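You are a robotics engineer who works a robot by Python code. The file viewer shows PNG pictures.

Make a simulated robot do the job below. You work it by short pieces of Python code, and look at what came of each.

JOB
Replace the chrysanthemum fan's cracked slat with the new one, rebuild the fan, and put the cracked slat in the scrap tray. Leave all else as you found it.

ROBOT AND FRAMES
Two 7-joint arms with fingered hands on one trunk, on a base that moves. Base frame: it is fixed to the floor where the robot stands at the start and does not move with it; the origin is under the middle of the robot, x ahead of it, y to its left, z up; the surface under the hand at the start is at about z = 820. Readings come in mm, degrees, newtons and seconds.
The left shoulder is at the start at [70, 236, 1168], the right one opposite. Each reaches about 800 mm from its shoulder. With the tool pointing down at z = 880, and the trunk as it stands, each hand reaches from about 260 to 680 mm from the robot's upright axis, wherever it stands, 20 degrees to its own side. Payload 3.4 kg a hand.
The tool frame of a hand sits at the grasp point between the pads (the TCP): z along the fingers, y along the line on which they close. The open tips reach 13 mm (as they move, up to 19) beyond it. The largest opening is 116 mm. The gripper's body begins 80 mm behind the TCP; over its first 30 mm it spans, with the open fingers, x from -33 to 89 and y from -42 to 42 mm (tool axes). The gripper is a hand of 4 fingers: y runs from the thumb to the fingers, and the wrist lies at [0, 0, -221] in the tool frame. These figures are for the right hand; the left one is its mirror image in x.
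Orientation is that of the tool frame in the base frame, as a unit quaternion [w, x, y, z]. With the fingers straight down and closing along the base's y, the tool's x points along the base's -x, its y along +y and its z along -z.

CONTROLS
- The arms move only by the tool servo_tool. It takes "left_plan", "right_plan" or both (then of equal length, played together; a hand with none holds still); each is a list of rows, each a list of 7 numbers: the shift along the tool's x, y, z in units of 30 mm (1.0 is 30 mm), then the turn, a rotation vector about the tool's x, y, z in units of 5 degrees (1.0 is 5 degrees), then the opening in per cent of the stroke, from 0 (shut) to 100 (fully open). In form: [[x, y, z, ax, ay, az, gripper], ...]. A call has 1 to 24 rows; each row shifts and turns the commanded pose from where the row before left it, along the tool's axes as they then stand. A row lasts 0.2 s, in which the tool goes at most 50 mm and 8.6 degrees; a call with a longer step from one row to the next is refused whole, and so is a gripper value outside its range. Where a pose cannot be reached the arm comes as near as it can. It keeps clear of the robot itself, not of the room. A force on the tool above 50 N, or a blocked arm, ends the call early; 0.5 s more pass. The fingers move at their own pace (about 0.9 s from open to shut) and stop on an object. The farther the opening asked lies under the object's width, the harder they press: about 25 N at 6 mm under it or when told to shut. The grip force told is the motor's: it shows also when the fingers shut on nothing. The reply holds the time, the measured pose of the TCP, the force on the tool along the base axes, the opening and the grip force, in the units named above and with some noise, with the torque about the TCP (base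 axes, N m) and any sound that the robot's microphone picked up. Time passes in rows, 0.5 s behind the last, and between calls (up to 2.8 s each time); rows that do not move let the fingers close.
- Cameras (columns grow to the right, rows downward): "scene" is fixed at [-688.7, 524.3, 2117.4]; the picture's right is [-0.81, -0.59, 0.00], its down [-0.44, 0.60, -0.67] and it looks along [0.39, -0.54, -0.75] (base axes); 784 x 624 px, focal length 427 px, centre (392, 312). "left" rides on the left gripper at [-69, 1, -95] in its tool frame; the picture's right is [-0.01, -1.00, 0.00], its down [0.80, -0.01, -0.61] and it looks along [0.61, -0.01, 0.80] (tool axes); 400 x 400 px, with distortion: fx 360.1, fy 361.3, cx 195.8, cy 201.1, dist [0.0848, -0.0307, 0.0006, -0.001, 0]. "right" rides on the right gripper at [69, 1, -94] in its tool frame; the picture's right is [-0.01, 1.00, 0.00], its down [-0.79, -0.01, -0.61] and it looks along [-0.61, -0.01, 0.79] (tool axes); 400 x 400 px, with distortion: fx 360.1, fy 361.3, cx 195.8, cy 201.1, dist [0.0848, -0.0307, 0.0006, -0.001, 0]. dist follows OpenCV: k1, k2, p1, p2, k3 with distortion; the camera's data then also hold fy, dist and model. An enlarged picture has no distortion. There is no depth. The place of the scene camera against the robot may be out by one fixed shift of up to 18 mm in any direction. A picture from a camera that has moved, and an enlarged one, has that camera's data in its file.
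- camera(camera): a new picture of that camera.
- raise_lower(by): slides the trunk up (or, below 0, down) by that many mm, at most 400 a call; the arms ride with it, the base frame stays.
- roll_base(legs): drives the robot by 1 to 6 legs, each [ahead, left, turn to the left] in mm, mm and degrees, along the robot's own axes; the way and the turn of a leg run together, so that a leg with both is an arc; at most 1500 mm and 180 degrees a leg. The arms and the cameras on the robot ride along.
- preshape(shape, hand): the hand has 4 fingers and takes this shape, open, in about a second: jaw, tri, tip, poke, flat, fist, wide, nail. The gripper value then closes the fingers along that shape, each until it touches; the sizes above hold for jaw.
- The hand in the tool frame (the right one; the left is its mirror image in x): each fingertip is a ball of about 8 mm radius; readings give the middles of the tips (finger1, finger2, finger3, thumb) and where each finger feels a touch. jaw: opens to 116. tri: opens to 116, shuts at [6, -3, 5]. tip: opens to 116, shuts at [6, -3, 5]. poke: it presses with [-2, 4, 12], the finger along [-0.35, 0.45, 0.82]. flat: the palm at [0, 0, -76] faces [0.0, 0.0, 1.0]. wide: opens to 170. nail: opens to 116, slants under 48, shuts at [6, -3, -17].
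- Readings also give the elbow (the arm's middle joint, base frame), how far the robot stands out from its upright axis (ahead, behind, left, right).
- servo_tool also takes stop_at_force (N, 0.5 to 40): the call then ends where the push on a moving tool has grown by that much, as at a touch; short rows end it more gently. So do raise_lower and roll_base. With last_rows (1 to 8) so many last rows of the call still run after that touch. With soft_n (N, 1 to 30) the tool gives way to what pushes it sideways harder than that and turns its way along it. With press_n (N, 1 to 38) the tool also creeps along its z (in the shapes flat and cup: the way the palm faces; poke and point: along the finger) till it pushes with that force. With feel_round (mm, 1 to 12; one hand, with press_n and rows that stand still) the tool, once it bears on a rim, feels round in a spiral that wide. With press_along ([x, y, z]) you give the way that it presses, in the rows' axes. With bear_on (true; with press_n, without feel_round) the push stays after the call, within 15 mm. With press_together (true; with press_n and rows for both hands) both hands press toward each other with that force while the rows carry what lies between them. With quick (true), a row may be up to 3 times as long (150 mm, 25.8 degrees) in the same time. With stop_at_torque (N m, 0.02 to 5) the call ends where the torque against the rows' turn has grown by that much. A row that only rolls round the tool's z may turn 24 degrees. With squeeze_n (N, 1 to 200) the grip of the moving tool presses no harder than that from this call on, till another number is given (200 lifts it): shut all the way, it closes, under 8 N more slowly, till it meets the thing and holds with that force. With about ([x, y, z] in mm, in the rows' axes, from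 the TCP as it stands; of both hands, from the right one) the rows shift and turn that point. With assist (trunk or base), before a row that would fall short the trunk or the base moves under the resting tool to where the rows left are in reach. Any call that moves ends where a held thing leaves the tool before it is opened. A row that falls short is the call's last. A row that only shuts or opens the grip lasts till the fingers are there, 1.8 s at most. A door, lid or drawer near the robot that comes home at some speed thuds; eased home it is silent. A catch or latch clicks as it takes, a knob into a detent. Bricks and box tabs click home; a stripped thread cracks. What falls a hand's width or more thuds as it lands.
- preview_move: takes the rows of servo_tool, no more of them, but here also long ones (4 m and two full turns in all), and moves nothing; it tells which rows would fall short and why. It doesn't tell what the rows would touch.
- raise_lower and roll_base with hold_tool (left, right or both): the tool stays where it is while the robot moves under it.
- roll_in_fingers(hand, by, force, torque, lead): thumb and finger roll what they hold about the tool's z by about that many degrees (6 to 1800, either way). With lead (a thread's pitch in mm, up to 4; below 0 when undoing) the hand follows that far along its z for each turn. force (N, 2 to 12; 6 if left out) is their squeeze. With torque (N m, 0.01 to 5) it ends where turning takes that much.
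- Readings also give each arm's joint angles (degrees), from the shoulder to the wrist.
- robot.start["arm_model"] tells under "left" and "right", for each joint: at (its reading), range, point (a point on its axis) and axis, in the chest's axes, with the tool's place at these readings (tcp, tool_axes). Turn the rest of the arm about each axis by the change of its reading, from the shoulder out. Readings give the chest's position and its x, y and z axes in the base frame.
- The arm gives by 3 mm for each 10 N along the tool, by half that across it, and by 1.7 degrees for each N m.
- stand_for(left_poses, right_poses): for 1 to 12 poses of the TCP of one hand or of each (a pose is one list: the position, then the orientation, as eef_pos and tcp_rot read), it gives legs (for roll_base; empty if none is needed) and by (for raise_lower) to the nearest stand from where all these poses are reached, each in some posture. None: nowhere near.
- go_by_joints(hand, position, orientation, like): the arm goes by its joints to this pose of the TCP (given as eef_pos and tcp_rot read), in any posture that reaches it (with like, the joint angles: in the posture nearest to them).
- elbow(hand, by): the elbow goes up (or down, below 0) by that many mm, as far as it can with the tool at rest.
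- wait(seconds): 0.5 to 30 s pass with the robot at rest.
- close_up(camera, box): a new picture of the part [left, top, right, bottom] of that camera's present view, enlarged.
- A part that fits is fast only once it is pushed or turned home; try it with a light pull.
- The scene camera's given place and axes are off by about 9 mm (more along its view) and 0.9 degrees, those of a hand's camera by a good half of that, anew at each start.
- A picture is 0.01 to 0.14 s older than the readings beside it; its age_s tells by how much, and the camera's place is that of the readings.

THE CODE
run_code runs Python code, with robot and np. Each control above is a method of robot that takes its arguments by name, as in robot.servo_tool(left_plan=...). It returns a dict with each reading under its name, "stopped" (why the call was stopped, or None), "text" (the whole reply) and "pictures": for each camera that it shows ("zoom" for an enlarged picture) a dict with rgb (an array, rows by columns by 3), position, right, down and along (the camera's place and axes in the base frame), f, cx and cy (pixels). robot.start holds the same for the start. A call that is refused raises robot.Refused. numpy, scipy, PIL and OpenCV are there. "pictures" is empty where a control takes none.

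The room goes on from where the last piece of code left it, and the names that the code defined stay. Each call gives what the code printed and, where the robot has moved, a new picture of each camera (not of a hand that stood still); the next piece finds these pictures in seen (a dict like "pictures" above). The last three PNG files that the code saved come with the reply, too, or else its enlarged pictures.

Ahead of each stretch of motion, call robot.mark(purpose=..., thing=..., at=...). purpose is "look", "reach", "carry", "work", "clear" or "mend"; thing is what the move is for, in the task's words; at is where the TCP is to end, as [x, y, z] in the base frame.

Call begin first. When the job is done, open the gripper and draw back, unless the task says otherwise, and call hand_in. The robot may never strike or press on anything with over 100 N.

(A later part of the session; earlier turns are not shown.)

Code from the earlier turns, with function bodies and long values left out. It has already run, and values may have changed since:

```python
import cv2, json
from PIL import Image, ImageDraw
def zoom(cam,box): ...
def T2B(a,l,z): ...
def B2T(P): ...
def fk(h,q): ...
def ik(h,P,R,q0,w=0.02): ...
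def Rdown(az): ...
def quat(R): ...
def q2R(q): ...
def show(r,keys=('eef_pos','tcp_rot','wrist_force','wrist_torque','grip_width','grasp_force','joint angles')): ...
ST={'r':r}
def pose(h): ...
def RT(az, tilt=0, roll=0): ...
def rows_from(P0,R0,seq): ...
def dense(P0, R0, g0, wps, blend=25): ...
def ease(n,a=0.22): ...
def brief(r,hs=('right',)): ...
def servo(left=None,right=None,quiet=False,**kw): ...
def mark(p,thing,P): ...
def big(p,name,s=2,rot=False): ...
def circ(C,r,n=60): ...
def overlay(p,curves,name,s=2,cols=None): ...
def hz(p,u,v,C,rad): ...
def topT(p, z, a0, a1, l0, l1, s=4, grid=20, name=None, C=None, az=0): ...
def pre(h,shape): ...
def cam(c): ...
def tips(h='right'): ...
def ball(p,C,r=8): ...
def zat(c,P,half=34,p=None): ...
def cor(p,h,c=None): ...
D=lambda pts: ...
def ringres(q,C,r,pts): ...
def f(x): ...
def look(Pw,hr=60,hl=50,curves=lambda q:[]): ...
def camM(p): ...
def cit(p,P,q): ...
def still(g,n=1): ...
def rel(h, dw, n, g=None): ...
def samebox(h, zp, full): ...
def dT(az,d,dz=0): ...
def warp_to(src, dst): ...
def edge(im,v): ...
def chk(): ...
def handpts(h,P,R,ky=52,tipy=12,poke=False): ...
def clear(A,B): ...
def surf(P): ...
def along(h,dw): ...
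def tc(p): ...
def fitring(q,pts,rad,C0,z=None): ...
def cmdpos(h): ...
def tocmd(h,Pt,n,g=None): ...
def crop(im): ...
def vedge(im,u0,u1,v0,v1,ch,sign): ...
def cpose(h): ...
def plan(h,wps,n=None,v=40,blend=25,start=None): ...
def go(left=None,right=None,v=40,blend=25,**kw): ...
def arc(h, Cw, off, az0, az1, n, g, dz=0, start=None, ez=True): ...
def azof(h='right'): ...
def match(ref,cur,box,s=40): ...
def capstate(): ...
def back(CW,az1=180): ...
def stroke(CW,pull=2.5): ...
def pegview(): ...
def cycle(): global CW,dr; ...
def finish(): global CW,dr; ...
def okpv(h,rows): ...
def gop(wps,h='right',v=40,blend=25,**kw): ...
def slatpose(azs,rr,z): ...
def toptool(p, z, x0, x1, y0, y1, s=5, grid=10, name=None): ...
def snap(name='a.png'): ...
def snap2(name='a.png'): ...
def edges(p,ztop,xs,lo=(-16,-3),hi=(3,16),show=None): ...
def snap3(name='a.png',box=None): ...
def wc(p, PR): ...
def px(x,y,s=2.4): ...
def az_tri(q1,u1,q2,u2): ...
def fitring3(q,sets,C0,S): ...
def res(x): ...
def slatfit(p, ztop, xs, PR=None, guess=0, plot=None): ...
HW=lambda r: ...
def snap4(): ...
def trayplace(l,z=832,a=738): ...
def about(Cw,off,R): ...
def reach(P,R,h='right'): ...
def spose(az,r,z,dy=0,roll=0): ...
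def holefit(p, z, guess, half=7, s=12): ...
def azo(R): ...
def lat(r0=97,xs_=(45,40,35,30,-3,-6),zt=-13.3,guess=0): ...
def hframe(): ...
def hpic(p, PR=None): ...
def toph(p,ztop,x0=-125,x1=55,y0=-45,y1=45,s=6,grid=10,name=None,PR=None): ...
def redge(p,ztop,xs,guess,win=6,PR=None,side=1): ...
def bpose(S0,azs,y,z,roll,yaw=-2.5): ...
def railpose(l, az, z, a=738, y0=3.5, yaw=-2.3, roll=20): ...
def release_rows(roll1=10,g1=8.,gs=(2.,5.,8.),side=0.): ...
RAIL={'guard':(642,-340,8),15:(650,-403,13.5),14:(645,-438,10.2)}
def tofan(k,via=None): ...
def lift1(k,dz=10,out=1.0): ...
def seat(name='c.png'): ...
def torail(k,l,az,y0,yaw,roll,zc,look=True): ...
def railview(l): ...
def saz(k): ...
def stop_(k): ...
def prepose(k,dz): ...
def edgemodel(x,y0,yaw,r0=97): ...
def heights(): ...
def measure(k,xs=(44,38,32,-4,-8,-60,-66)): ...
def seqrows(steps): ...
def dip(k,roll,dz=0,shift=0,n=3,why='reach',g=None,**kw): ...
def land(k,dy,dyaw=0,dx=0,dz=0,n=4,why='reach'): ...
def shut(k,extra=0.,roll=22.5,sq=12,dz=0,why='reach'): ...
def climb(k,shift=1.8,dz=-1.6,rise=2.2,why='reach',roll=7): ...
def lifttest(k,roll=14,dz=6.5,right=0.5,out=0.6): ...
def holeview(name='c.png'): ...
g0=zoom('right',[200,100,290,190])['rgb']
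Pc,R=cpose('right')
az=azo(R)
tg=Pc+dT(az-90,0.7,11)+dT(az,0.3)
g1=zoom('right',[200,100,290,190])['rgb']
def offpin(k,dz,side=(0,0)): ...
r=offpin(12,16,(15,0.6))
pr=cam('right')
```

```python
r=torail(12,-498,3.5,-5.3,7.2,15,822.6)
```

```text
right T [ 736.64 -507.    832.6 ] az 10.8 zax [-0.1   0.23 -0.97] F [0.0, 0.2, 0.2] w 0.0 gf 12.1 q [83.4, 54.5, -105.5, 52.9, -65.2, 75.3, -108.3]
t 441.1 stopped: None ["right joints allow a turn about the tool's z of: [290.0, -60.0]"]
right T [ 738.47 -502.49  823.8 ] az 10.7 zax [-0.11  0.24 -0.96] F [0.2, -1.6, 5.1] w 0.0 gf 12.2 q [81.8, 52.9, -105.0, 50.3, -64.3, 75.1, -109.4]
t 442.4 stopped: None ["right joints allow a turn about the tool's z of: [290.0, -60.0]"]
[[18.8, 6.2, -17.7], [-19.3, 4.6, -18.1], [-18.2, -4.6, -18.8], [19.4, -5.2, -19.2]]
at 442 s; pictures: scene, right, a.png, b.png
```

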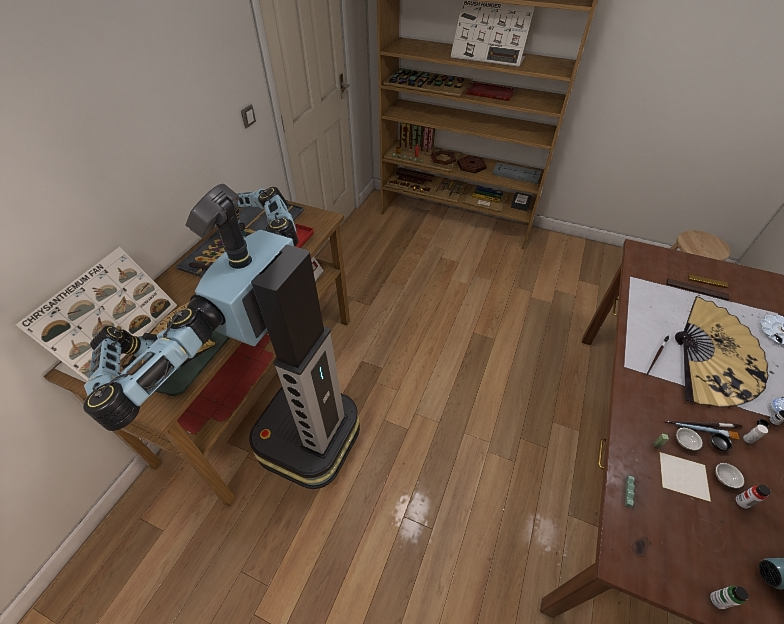

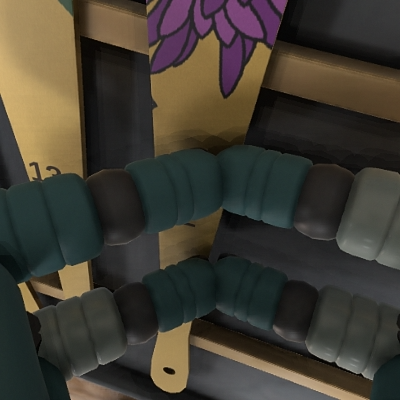

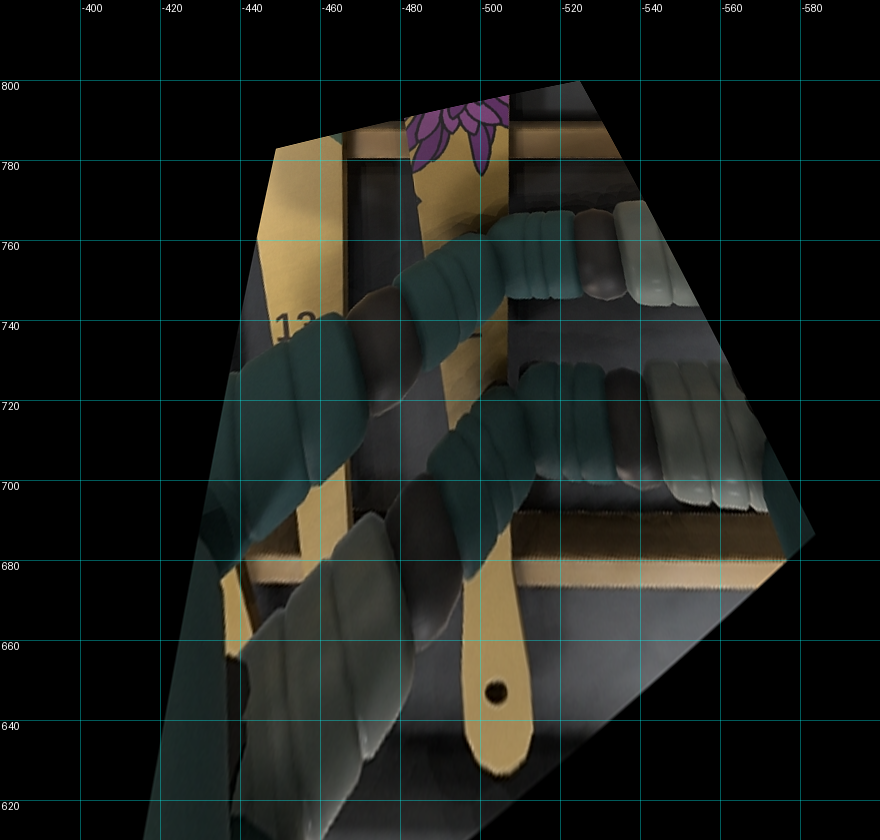

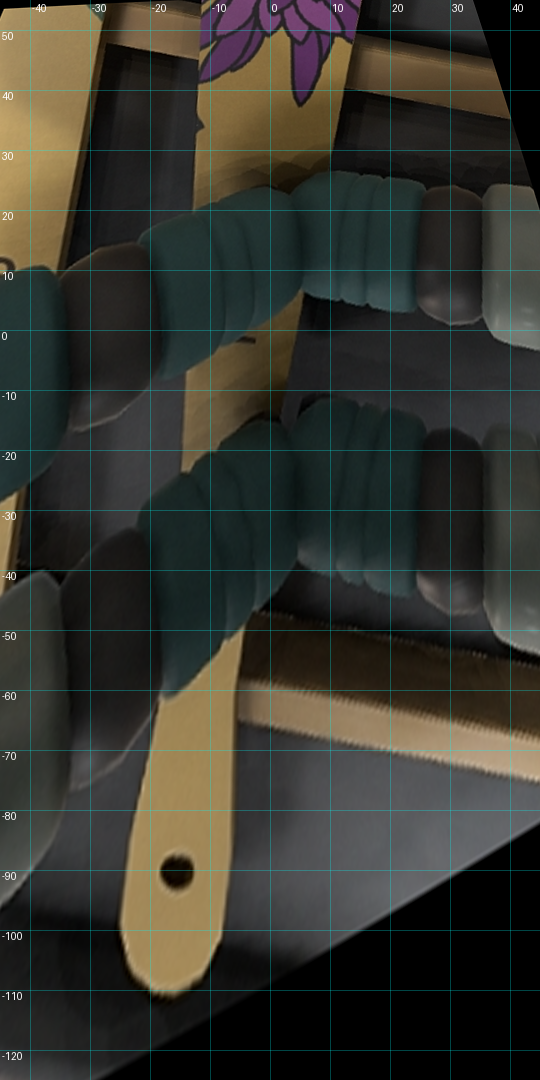

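```python
rows,P1=release_rows(roll1=9,g1=8.,side=-3.5);mark('clear','slat 12',P1);print(B2T(P1))
r=servo(right=rows+still(8,1));print(r['right_fingertips']);railview(-499)
```

```text
[ 739.38 -508.6   822.24]
right T [ 739.04 -506.82  824.1 ] az 10.5 zax [-0.06  0.15 -0.99] F [1.6, -0.9, 4.4] w 11.1 gf 0.1 q [84.5, 55.2, -107.5, 57.9, -71.0, 71.2, -102.7]
t 443.8 stopped: None ['right_touch: [-, -, [-19.9, -11.4, -10.1], [17.0, -10.8, -9.1]]', "right joints allow a turn about the tool's z of: [280.0, -70.0]"]
[[18.9, 14.0, -17.7], [-19.0, 12.5, -16.7], [-19.2, -13.4, -17.3], [19.1, -13.2, -18.1]]
at 444 s; pictures: scene, right, a.png, b.png
```

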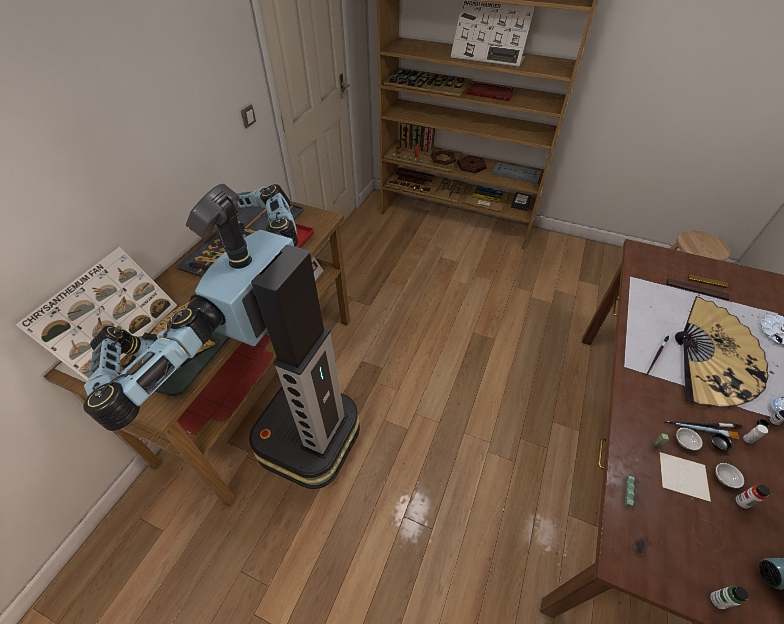

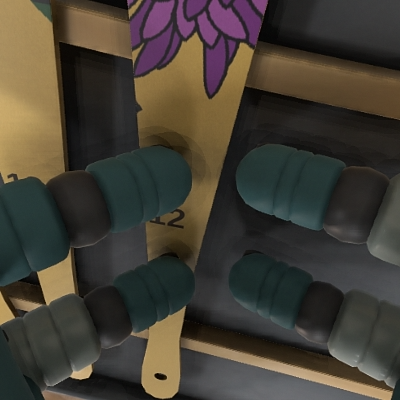

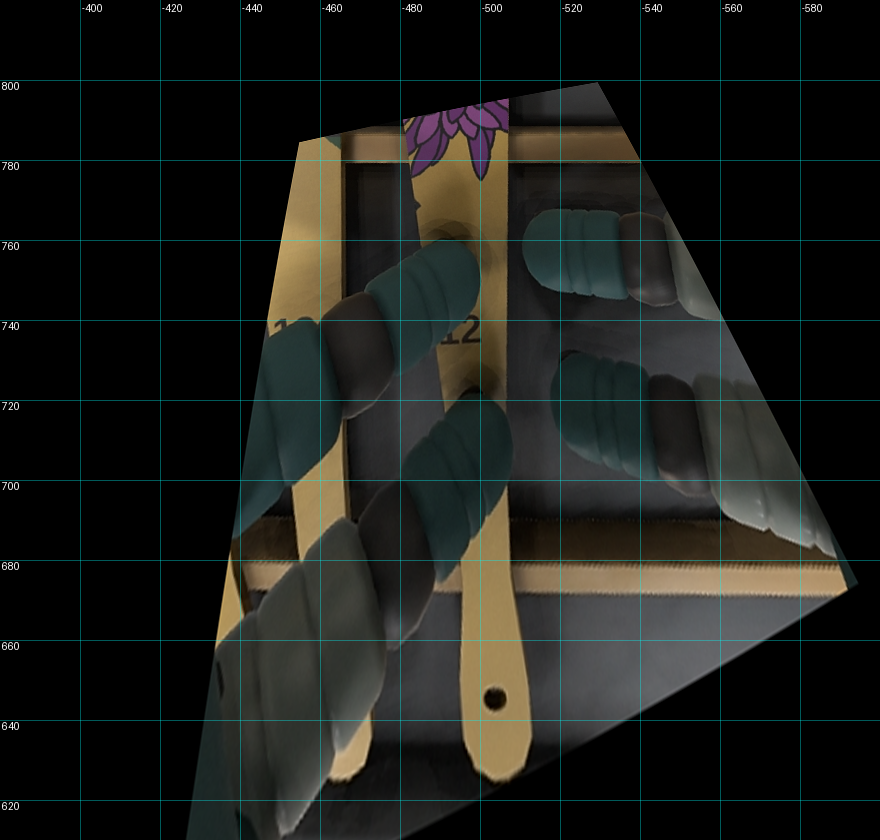

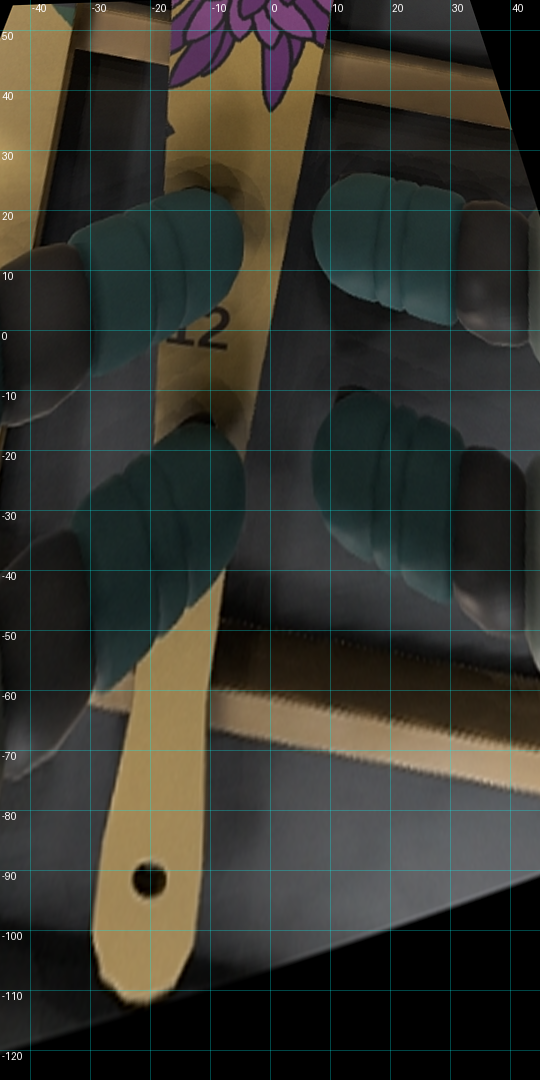

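```python
RAIL[12]=(645,-503.5,3.9);RAIL[13]=(645,-464,4.0)
PIN3=T2B(458.8,25.0,0);AZOFF=-0.6;YAW=7.8;ROLL=21;Y0=-4.7
def prepose(k,dz):
    az=saz(k);return PIN3+dT(az,95,stop_(k)-11.5+dz)+dT(az-90,4.7),RT(az+YAW,0,ROLL)
XH=(40,34,28,22,-12,-18,-70)
r=tofan(11);E=measure(11,XH);heights();zs=snap3()
```

```text
right T [541.49 -20.41 865.7 ] az -16.7 zax [ 0.02  0.35 -0.94] F [0.3, -0.1, 0.1] w 7.4 gf 0.0 q [89.6, 21.4, -108.9, 121.3, -111.6, 55.9, 32.4]
t 448.7 stopped: None ["right joints allow a turn about the tool's z of: [190.0, -240.0]"]
[[40.0, 13.6, 2.3], [34.0, 12.0, 7.1], [28.0, 10.7, 6.3], [22.0, 9.3, 4.8], [-12.0, 1.5, 5.4], [-18.0, 0.2, 6.5], [-70.0, -8.7, 3.9]]
edge at 19: 8.6  at -19: -0.1  slope 12.9
tips (y,z): [(18.1, 877.6), (17.6, 877.1), (-3.9, 885.9), (-4.8, 886.2)]
at 449 s; pictures: scene, right, b.png, a.png
```

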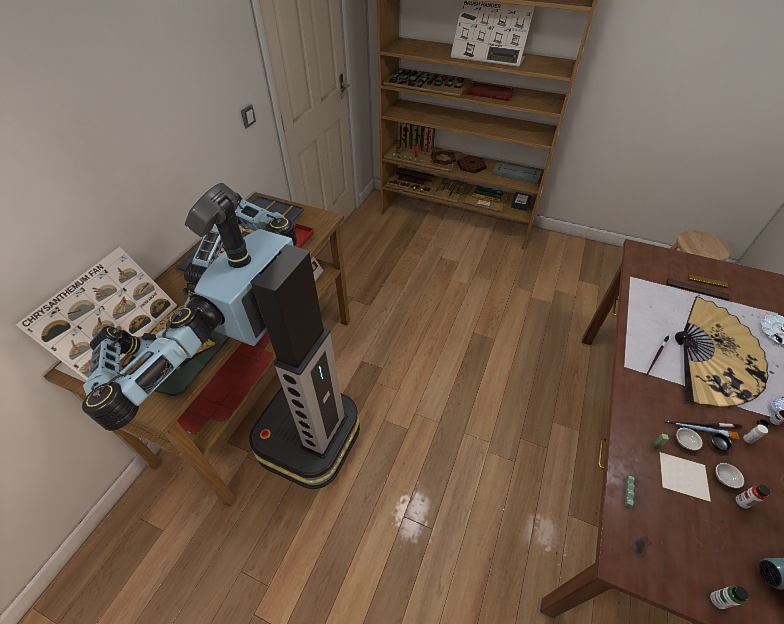

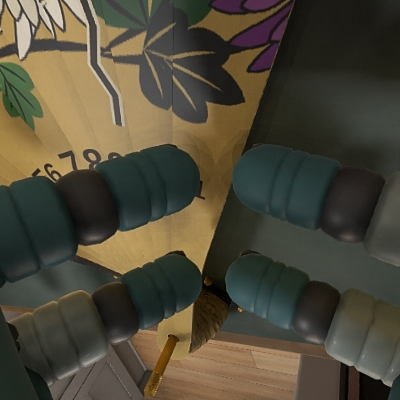

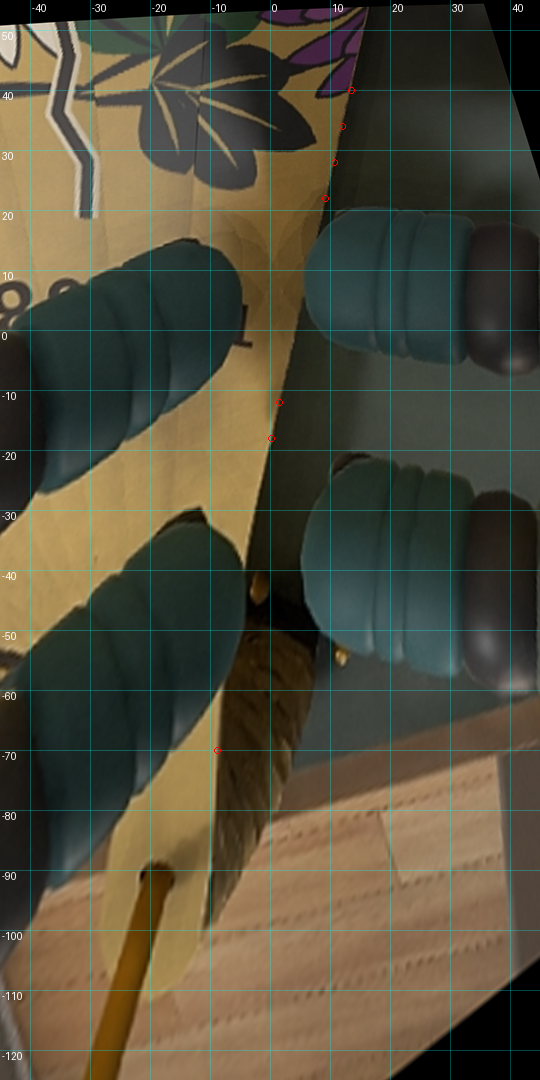

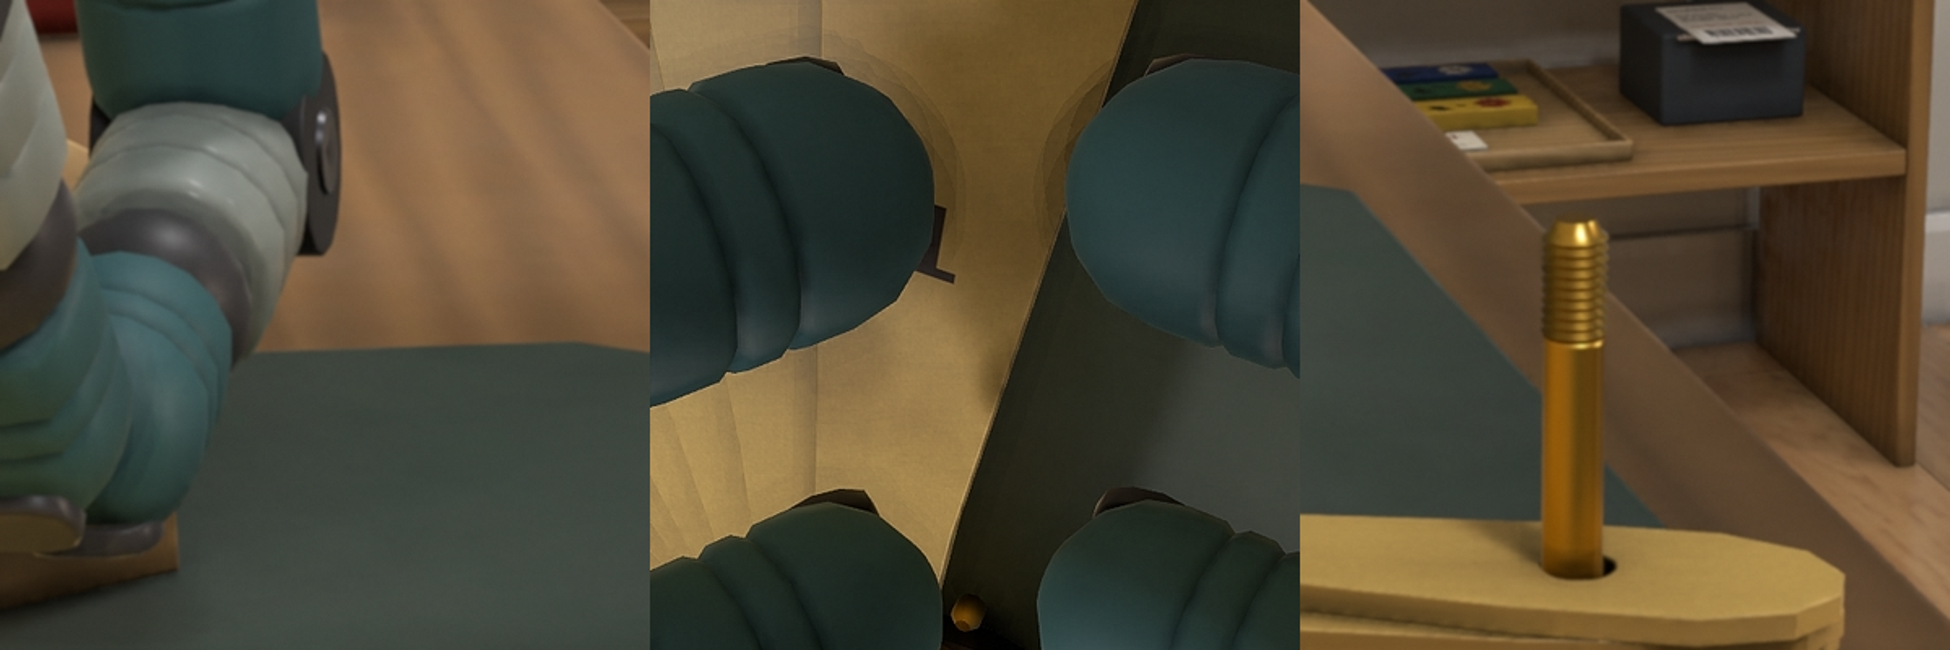

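```python
r=land(11,-1.4,dx=1.5);E=measure(11)
Fz=r['right_wrist_force'][2]
if 3<Fz<11 and 8.3<np.polyval(np.polyfit(E[:5,0],E[:5,1],1),19)<11.5:
    r=shut(11,1.0,dz=-0.6);E=measure(11)
zs=snap3()
```

```text
right T [542.48 -20.12 852.9 ] az -16.6 zax [ 0.03  0.36 -0.93] F [0.8, 0.3, 5.8] w 8.0 gf 0.0 q [88.0, 21.3, -110.3, 120.6, -115.2, 54.8, 33.2]
t 449.8 stopped: None ['right_touch: [-, -, [-19.9, -8.1, -9.3], [17.7, -9.3, -9.2]]', "right joints allow a turn about the tool's z of: [190.0, -280.0]"]
[[18.5, 12.7, -17.6], [-19.0, 12.5, -16.7], [-18.2, -10.9, -18.1], [18.8, -11.7, -17.7]]
tips (y,z): [(18.2, 864.8), (17.7, 863.9), (-3.6, 873.6), (-4.5, 873.7)]
[[44.0, 15.0, 2.6], [38.0, 13.4, 3.3], [32.0, 12.0, 7.1], [-4.0, 3.8, 4.2], [-8.0, 3.0, 3.8], [-60.0, -7.5, 4.6], [-66.0, -8.6, 3.9]]
edge at 19: 9.1  at -19: 0.4  slope 12.9
shift -7.4 0.8
right T [544.55 -15.87 853.5 ] az -17.3 zax [ 0.04  0.39 -0.92] F [-2.8, -8.4, 4.4] w 5.1 gf 4.5 q [87.1, 21.4, -110.1, 120.5, -117.0, 53.8, 34.6]
t 451.3 stopped: None ['right_touch: [[20.0, 6.5, -15.1], -, -, -]', "right joints allow a turn about the tool's z of: [190.0, -290.0]"]
[[18.9, 9.8, -20.5], [-18.8, 7.0, -20.8], [-18.4, -7.8, -20.0], [18.6, -9.6, -19.1]]
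tips (y,z): [(17.0, 868.6), (14.5, 869.9), (0.6, 874.9), (-1.4, 874.9)]
[[44.0, 16.5, 3.4], [38.0, 9.3, 7.5], [32.0, 13.6, 6.4], [-4.0, 6.1, 4.7], [-8.0, 5.4, 4.4], [-60.0, -4.4, 4.4], [-66.0, -5.1, 3.8]]
edge at 19: 9.9  at -19: 3.5  slope 9.7
at 451 s; pictures: scene, right, b.png, a.png
```

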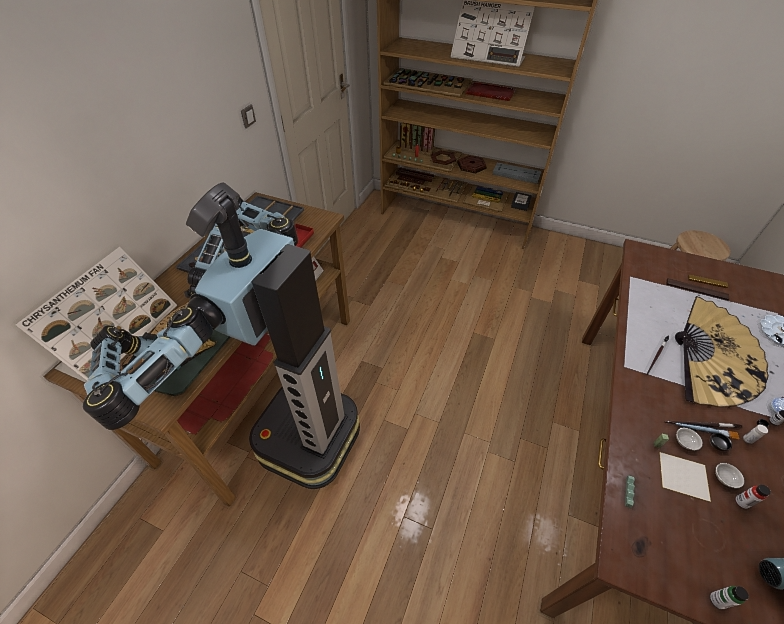

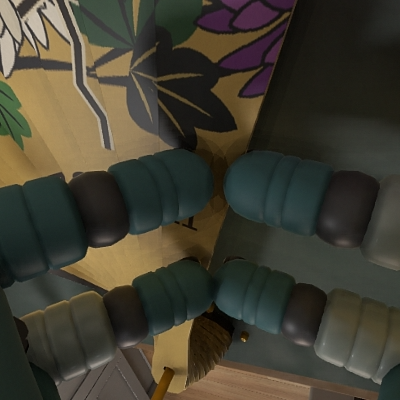

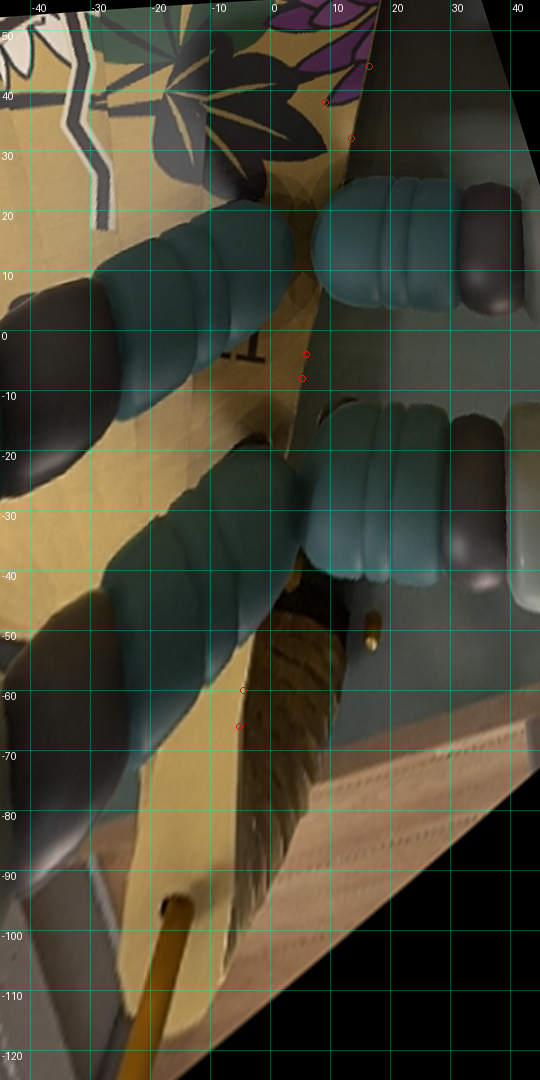

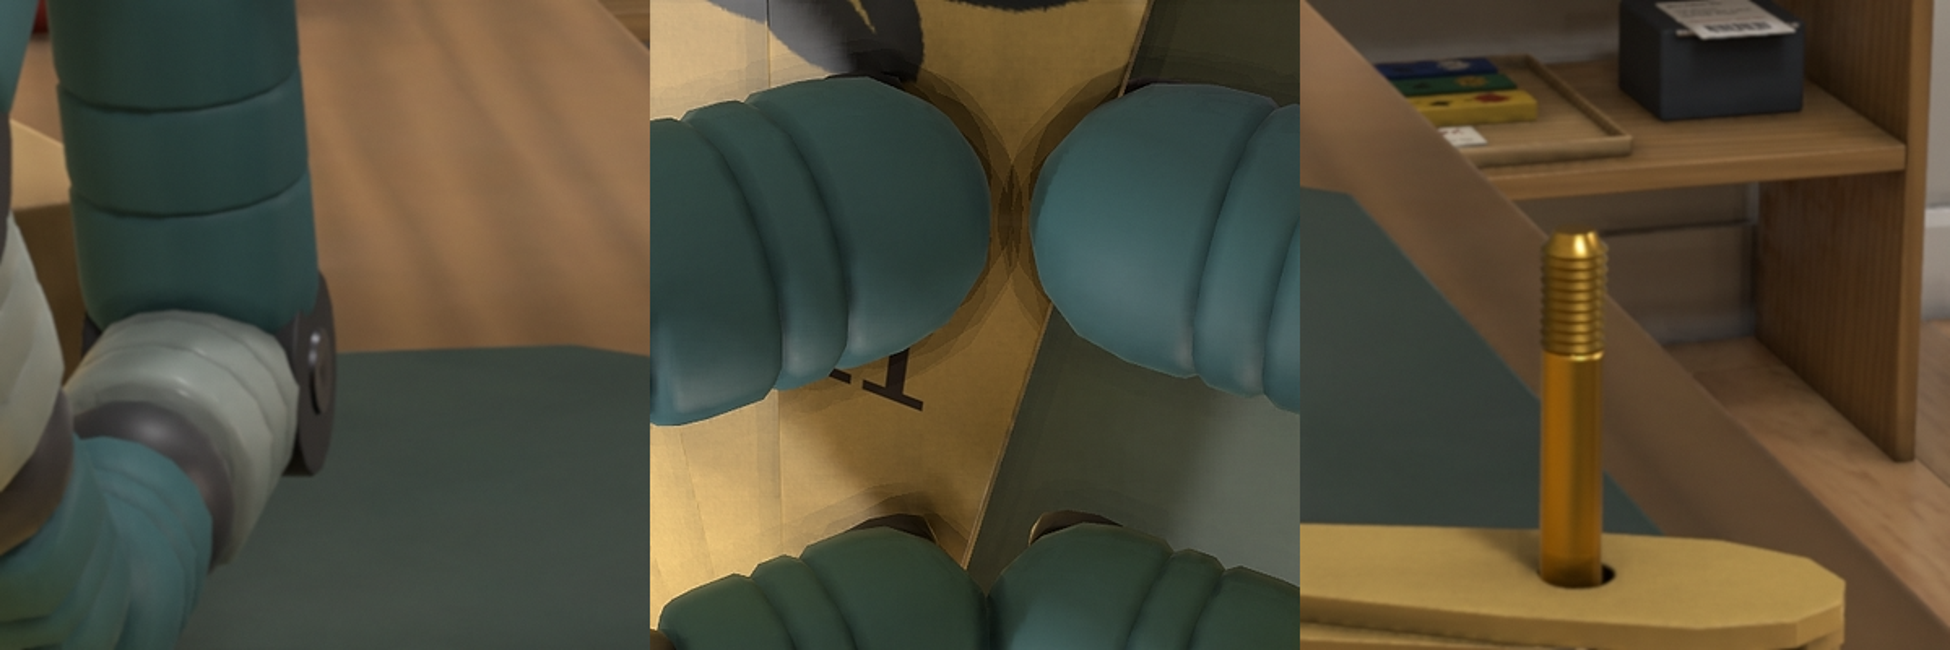

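```python
P,R=pose('right');az=azo(R)
G0=4.5;ROLL=21
Rt=RT(az+0.5,0,ROLL);Pt=P*np.array([1,1,0])+dT(az-90,11.0-9.0+0.5,stop_(11)-14.6)
mark('mend','slat 11',Pt)
Pb=Pt+np.array([0,0,7.5])
rows=rows_from(*cpose('right'),[(Pb+dT(az-90,0,-2),Rt,16),(Pb,Rt,16),(Pb,Rt,G0),(Pb,Rt,G0)])+plan('right',[(Pt,Rt,G0)],n=3,start=(Pb,Rt))
for r_ in rows[4:]:r_[6]=G0
r=servo(right=rows,stop_at_force=15);print(r['right_fingertips']);heights()
XL=(34,30,-4,-8,-60,-66)
E=measure(11,XL);zs=snap3()
```

```text
right T [543.12 -18.63 853.8 ] az -16.4 zax [ 0.02  0.36 -0.93] F [0.3, -2.3, 8.2] w 5.1 gf 0.0 q [87.8, 21.1, -109.8, 119.9, -113.9, 54.9, 32.0]
t 454.2 stopped: None ['right_touch: [[22.6, 5.9, -13.9], -, -, [20.5, -6.7, -8.6]]', "right joints allow a turn about the tool's z of: [190.0, -260.0]"]
[[18.8, 7.3, -21.1], [-19.1, 10.2, -16.3], [-18.5, -10.7, -17.1], [19.1, -9.9, -16.8]]
tips (y,z): [(14.4, 870.9), (15.4, 865.4), (-3.9, 873.6), (-3.2, 873.0)]
[[34.0, 12.8, 6.4], [30.0, 12.0, 6.0], [-4.0, 4.3, 4.4], [-8.0, 3.5, 4.5], [-60.0, -6.7, 4.2], [-66.0, -8.1, 3.8]]
edge at 19: 9.5  at -19: 1.0  slope 12.6
at 454 s; pictures: scene, b.png, a.png
```

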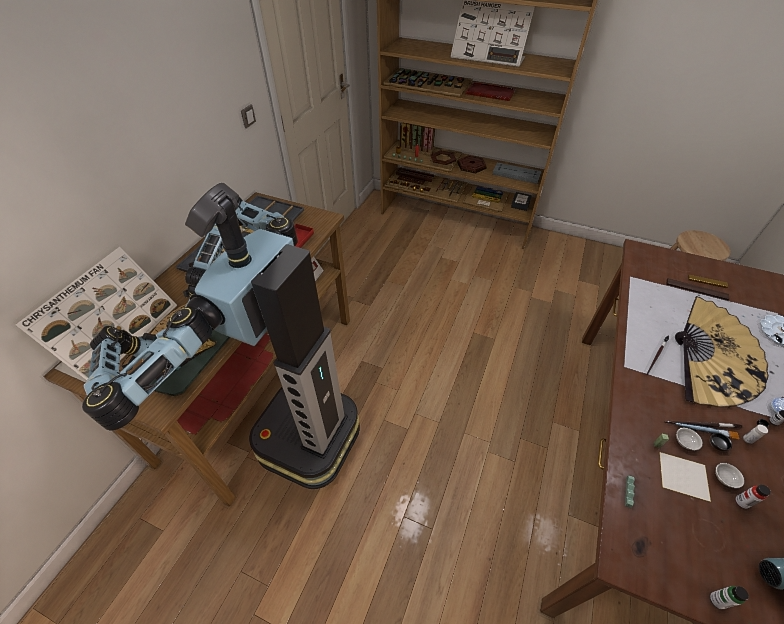

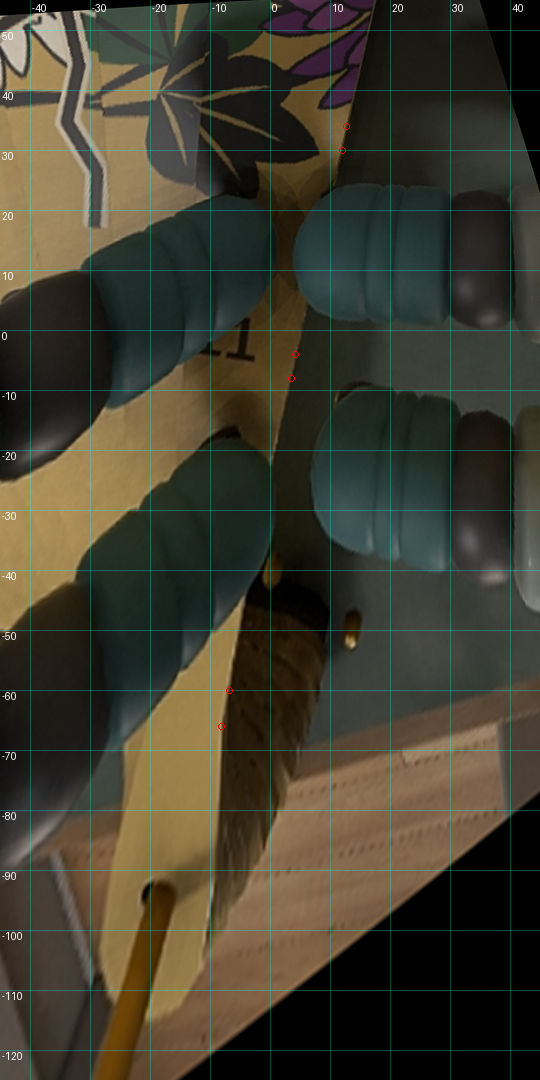

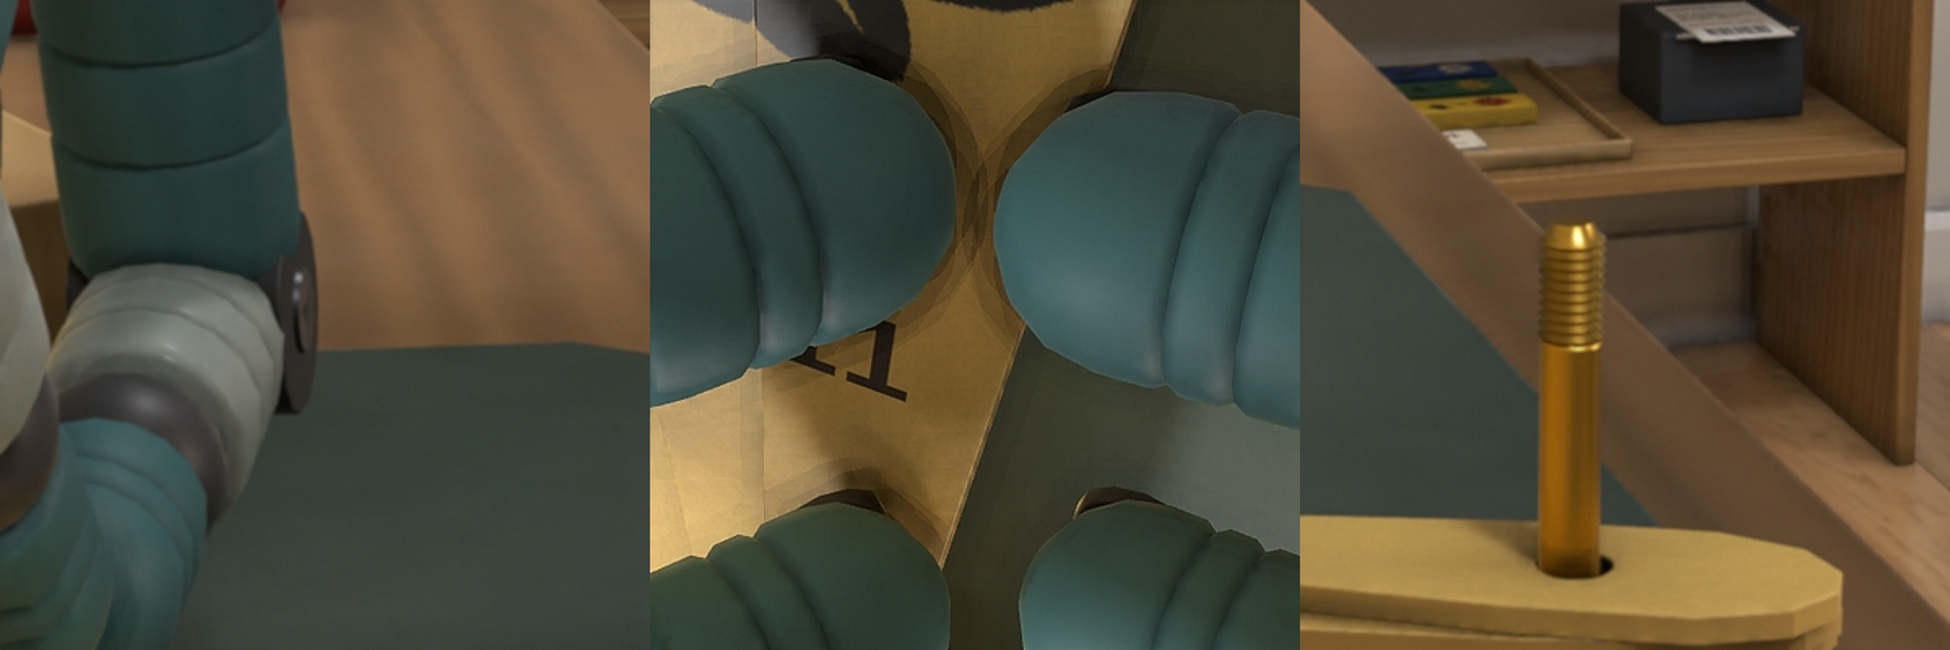

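```python
rows,P1=seqrows([(-1.5,2.5,21,G0),(-3.8,3.0,21,G0),(-3.8,1.5,21,G0),(-3.5,0,21,G0)])
mark('mend','slat 11',P1)
r=servo(right=rows,stop_at_force=15);print(r['right_fingertips']);heights()
E=measure(11,XL);zs=snap3()
```

```text
right T [544.24 -20.   855.7 ] az -16.1 zax [ 0.03  0.35 -0.94] F [-1.3, 2.5, 12.7] w 4.1 gf 0.1 q [88.2, 21.5, -109.7, 120.5, -113.6, 55.3, 31.8]
t 455.6 stopped: None ['right_touch: [[24.0, 5.5, -10.9], -, -, -]', "right joints allow a turn about the tool's z of: [190.0, -280.0]"]
[[19.4, 7.8, -19.6], [-19.1, 10.2, -16.3], [-18.5, -10.7, -17.1], [19.1, -9.9, -16.8]]
tips (y,z): [(14.2, 871.3), (15.3, 867.3), (-4.0, 875.4), (-3.3, 875.0)]
[[34.0, 11.2, 5.5], [30.0, 10.3, 4.8], [-4.0, 2.7, 5.1], [-8.0, 2.0, 4.8], [-60.0, -8.4, 4.9], [-66.0, -9.5, 3.7]]
edge at 19: 7.9  at -19: -0.5  slope 12.5
at 456 s; pictures: scene, b.png, a.png
```

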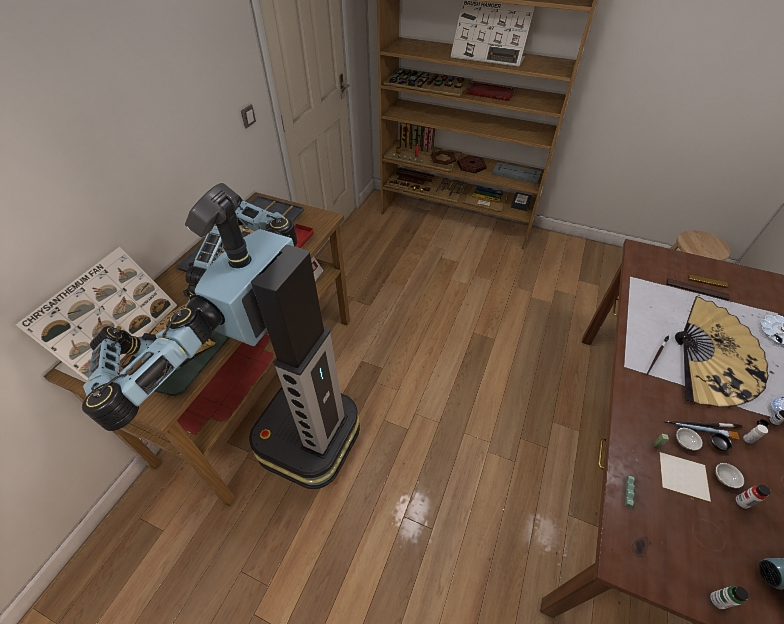

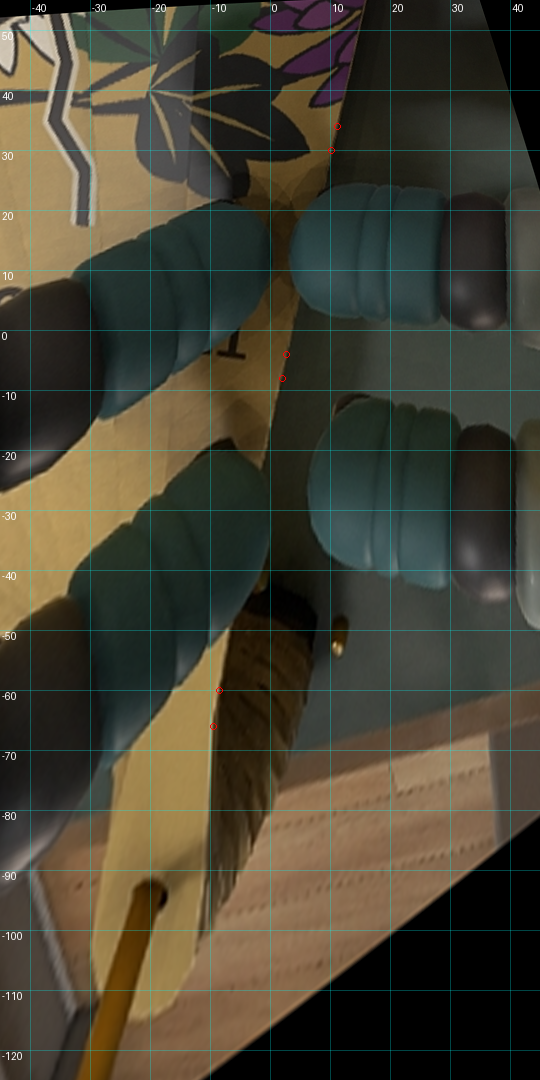

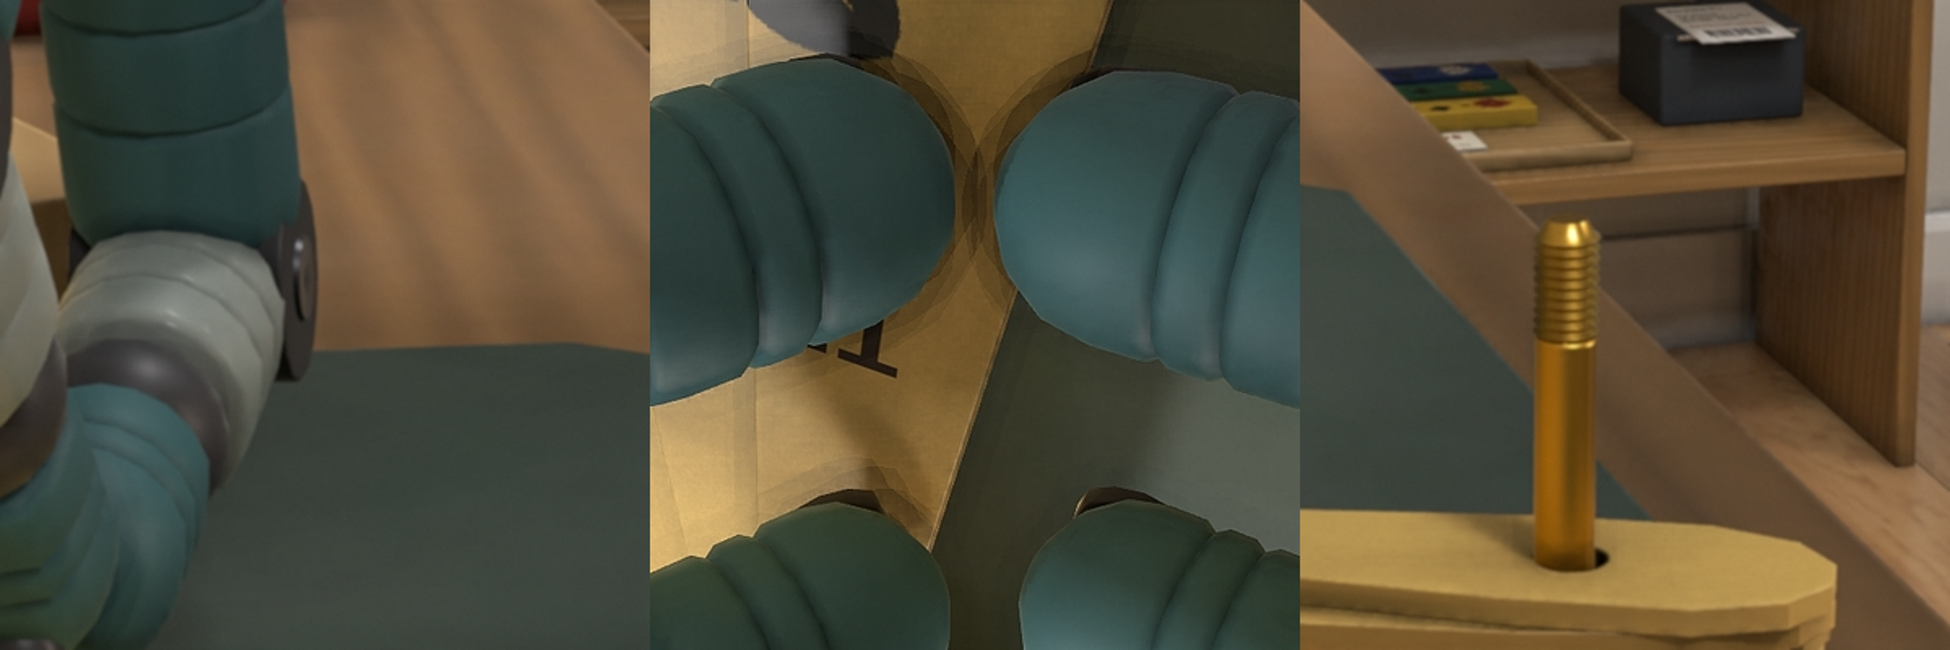

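```python
P,R=pose('right');az=azo(R);Rt=RT(az,0,21)
Pt=P*np.array([1,1,0])+dT(az-90,2.6,stop_(11)-14.4);mark('mend','slat 11',Pt)
Pb=Pt+np.array([0,0,10.])
rows=rows_from(*cpose('right'),[(P+np.array([0,0,3.]),Rt,G0),(Pb,Rt,G0),(Pb,Rt,G0)])+plan('right',[(Pt,Rt,G0)],n=4,start=(Pb,Rt))
for r_ in rows:r_[6]=G0
r=servo(right=rows,stop_at_force=15);print(r['right_fingertips']);heights()
E=measure(11,XL);zs=snap3()
```

```text
right T [544.15 -22.24 853.7 ] az -16.3 zax [ 0.01  0.36 -0.93] F [0.2, 0.7, 6.2] w 5.0 gf 0.1 q [89.2, 22.1, -110.5, 120.8, -112.7, 53.6, 31.5]
t 457.4 stopped: None ['right_touch: [-, -, [-14.7, -7.9, -7.3], [20.6, -7.8, -9.2]]', "right joints allow a turn about the tool's z of: [190.0, -290.0]"]
[[18.4, 11.7, -17.2], [-19.1, 10.2, -16.3], [-18.5, -10.7, -17.1], [19.0, -10.5, -17.6]]
tips (y,z): [(17.2, 865.3), (15.4, 865.4), (-3.8, 873.7), (-3.4, 873.7)]
[[34.0, 10.1, 5.7], [30.0, 9.2, 4.9], [-4.0, 1.6, 4.0], [-8.0, 0.8, 4.0], [-60.0, -9.9, 4.1], [-66.0, -10.8, 3.5]]
edge at 19: 6.8  at -19: -1.7  slope 12.5
at 457 s; pictures: scene, b.png, a.png
```

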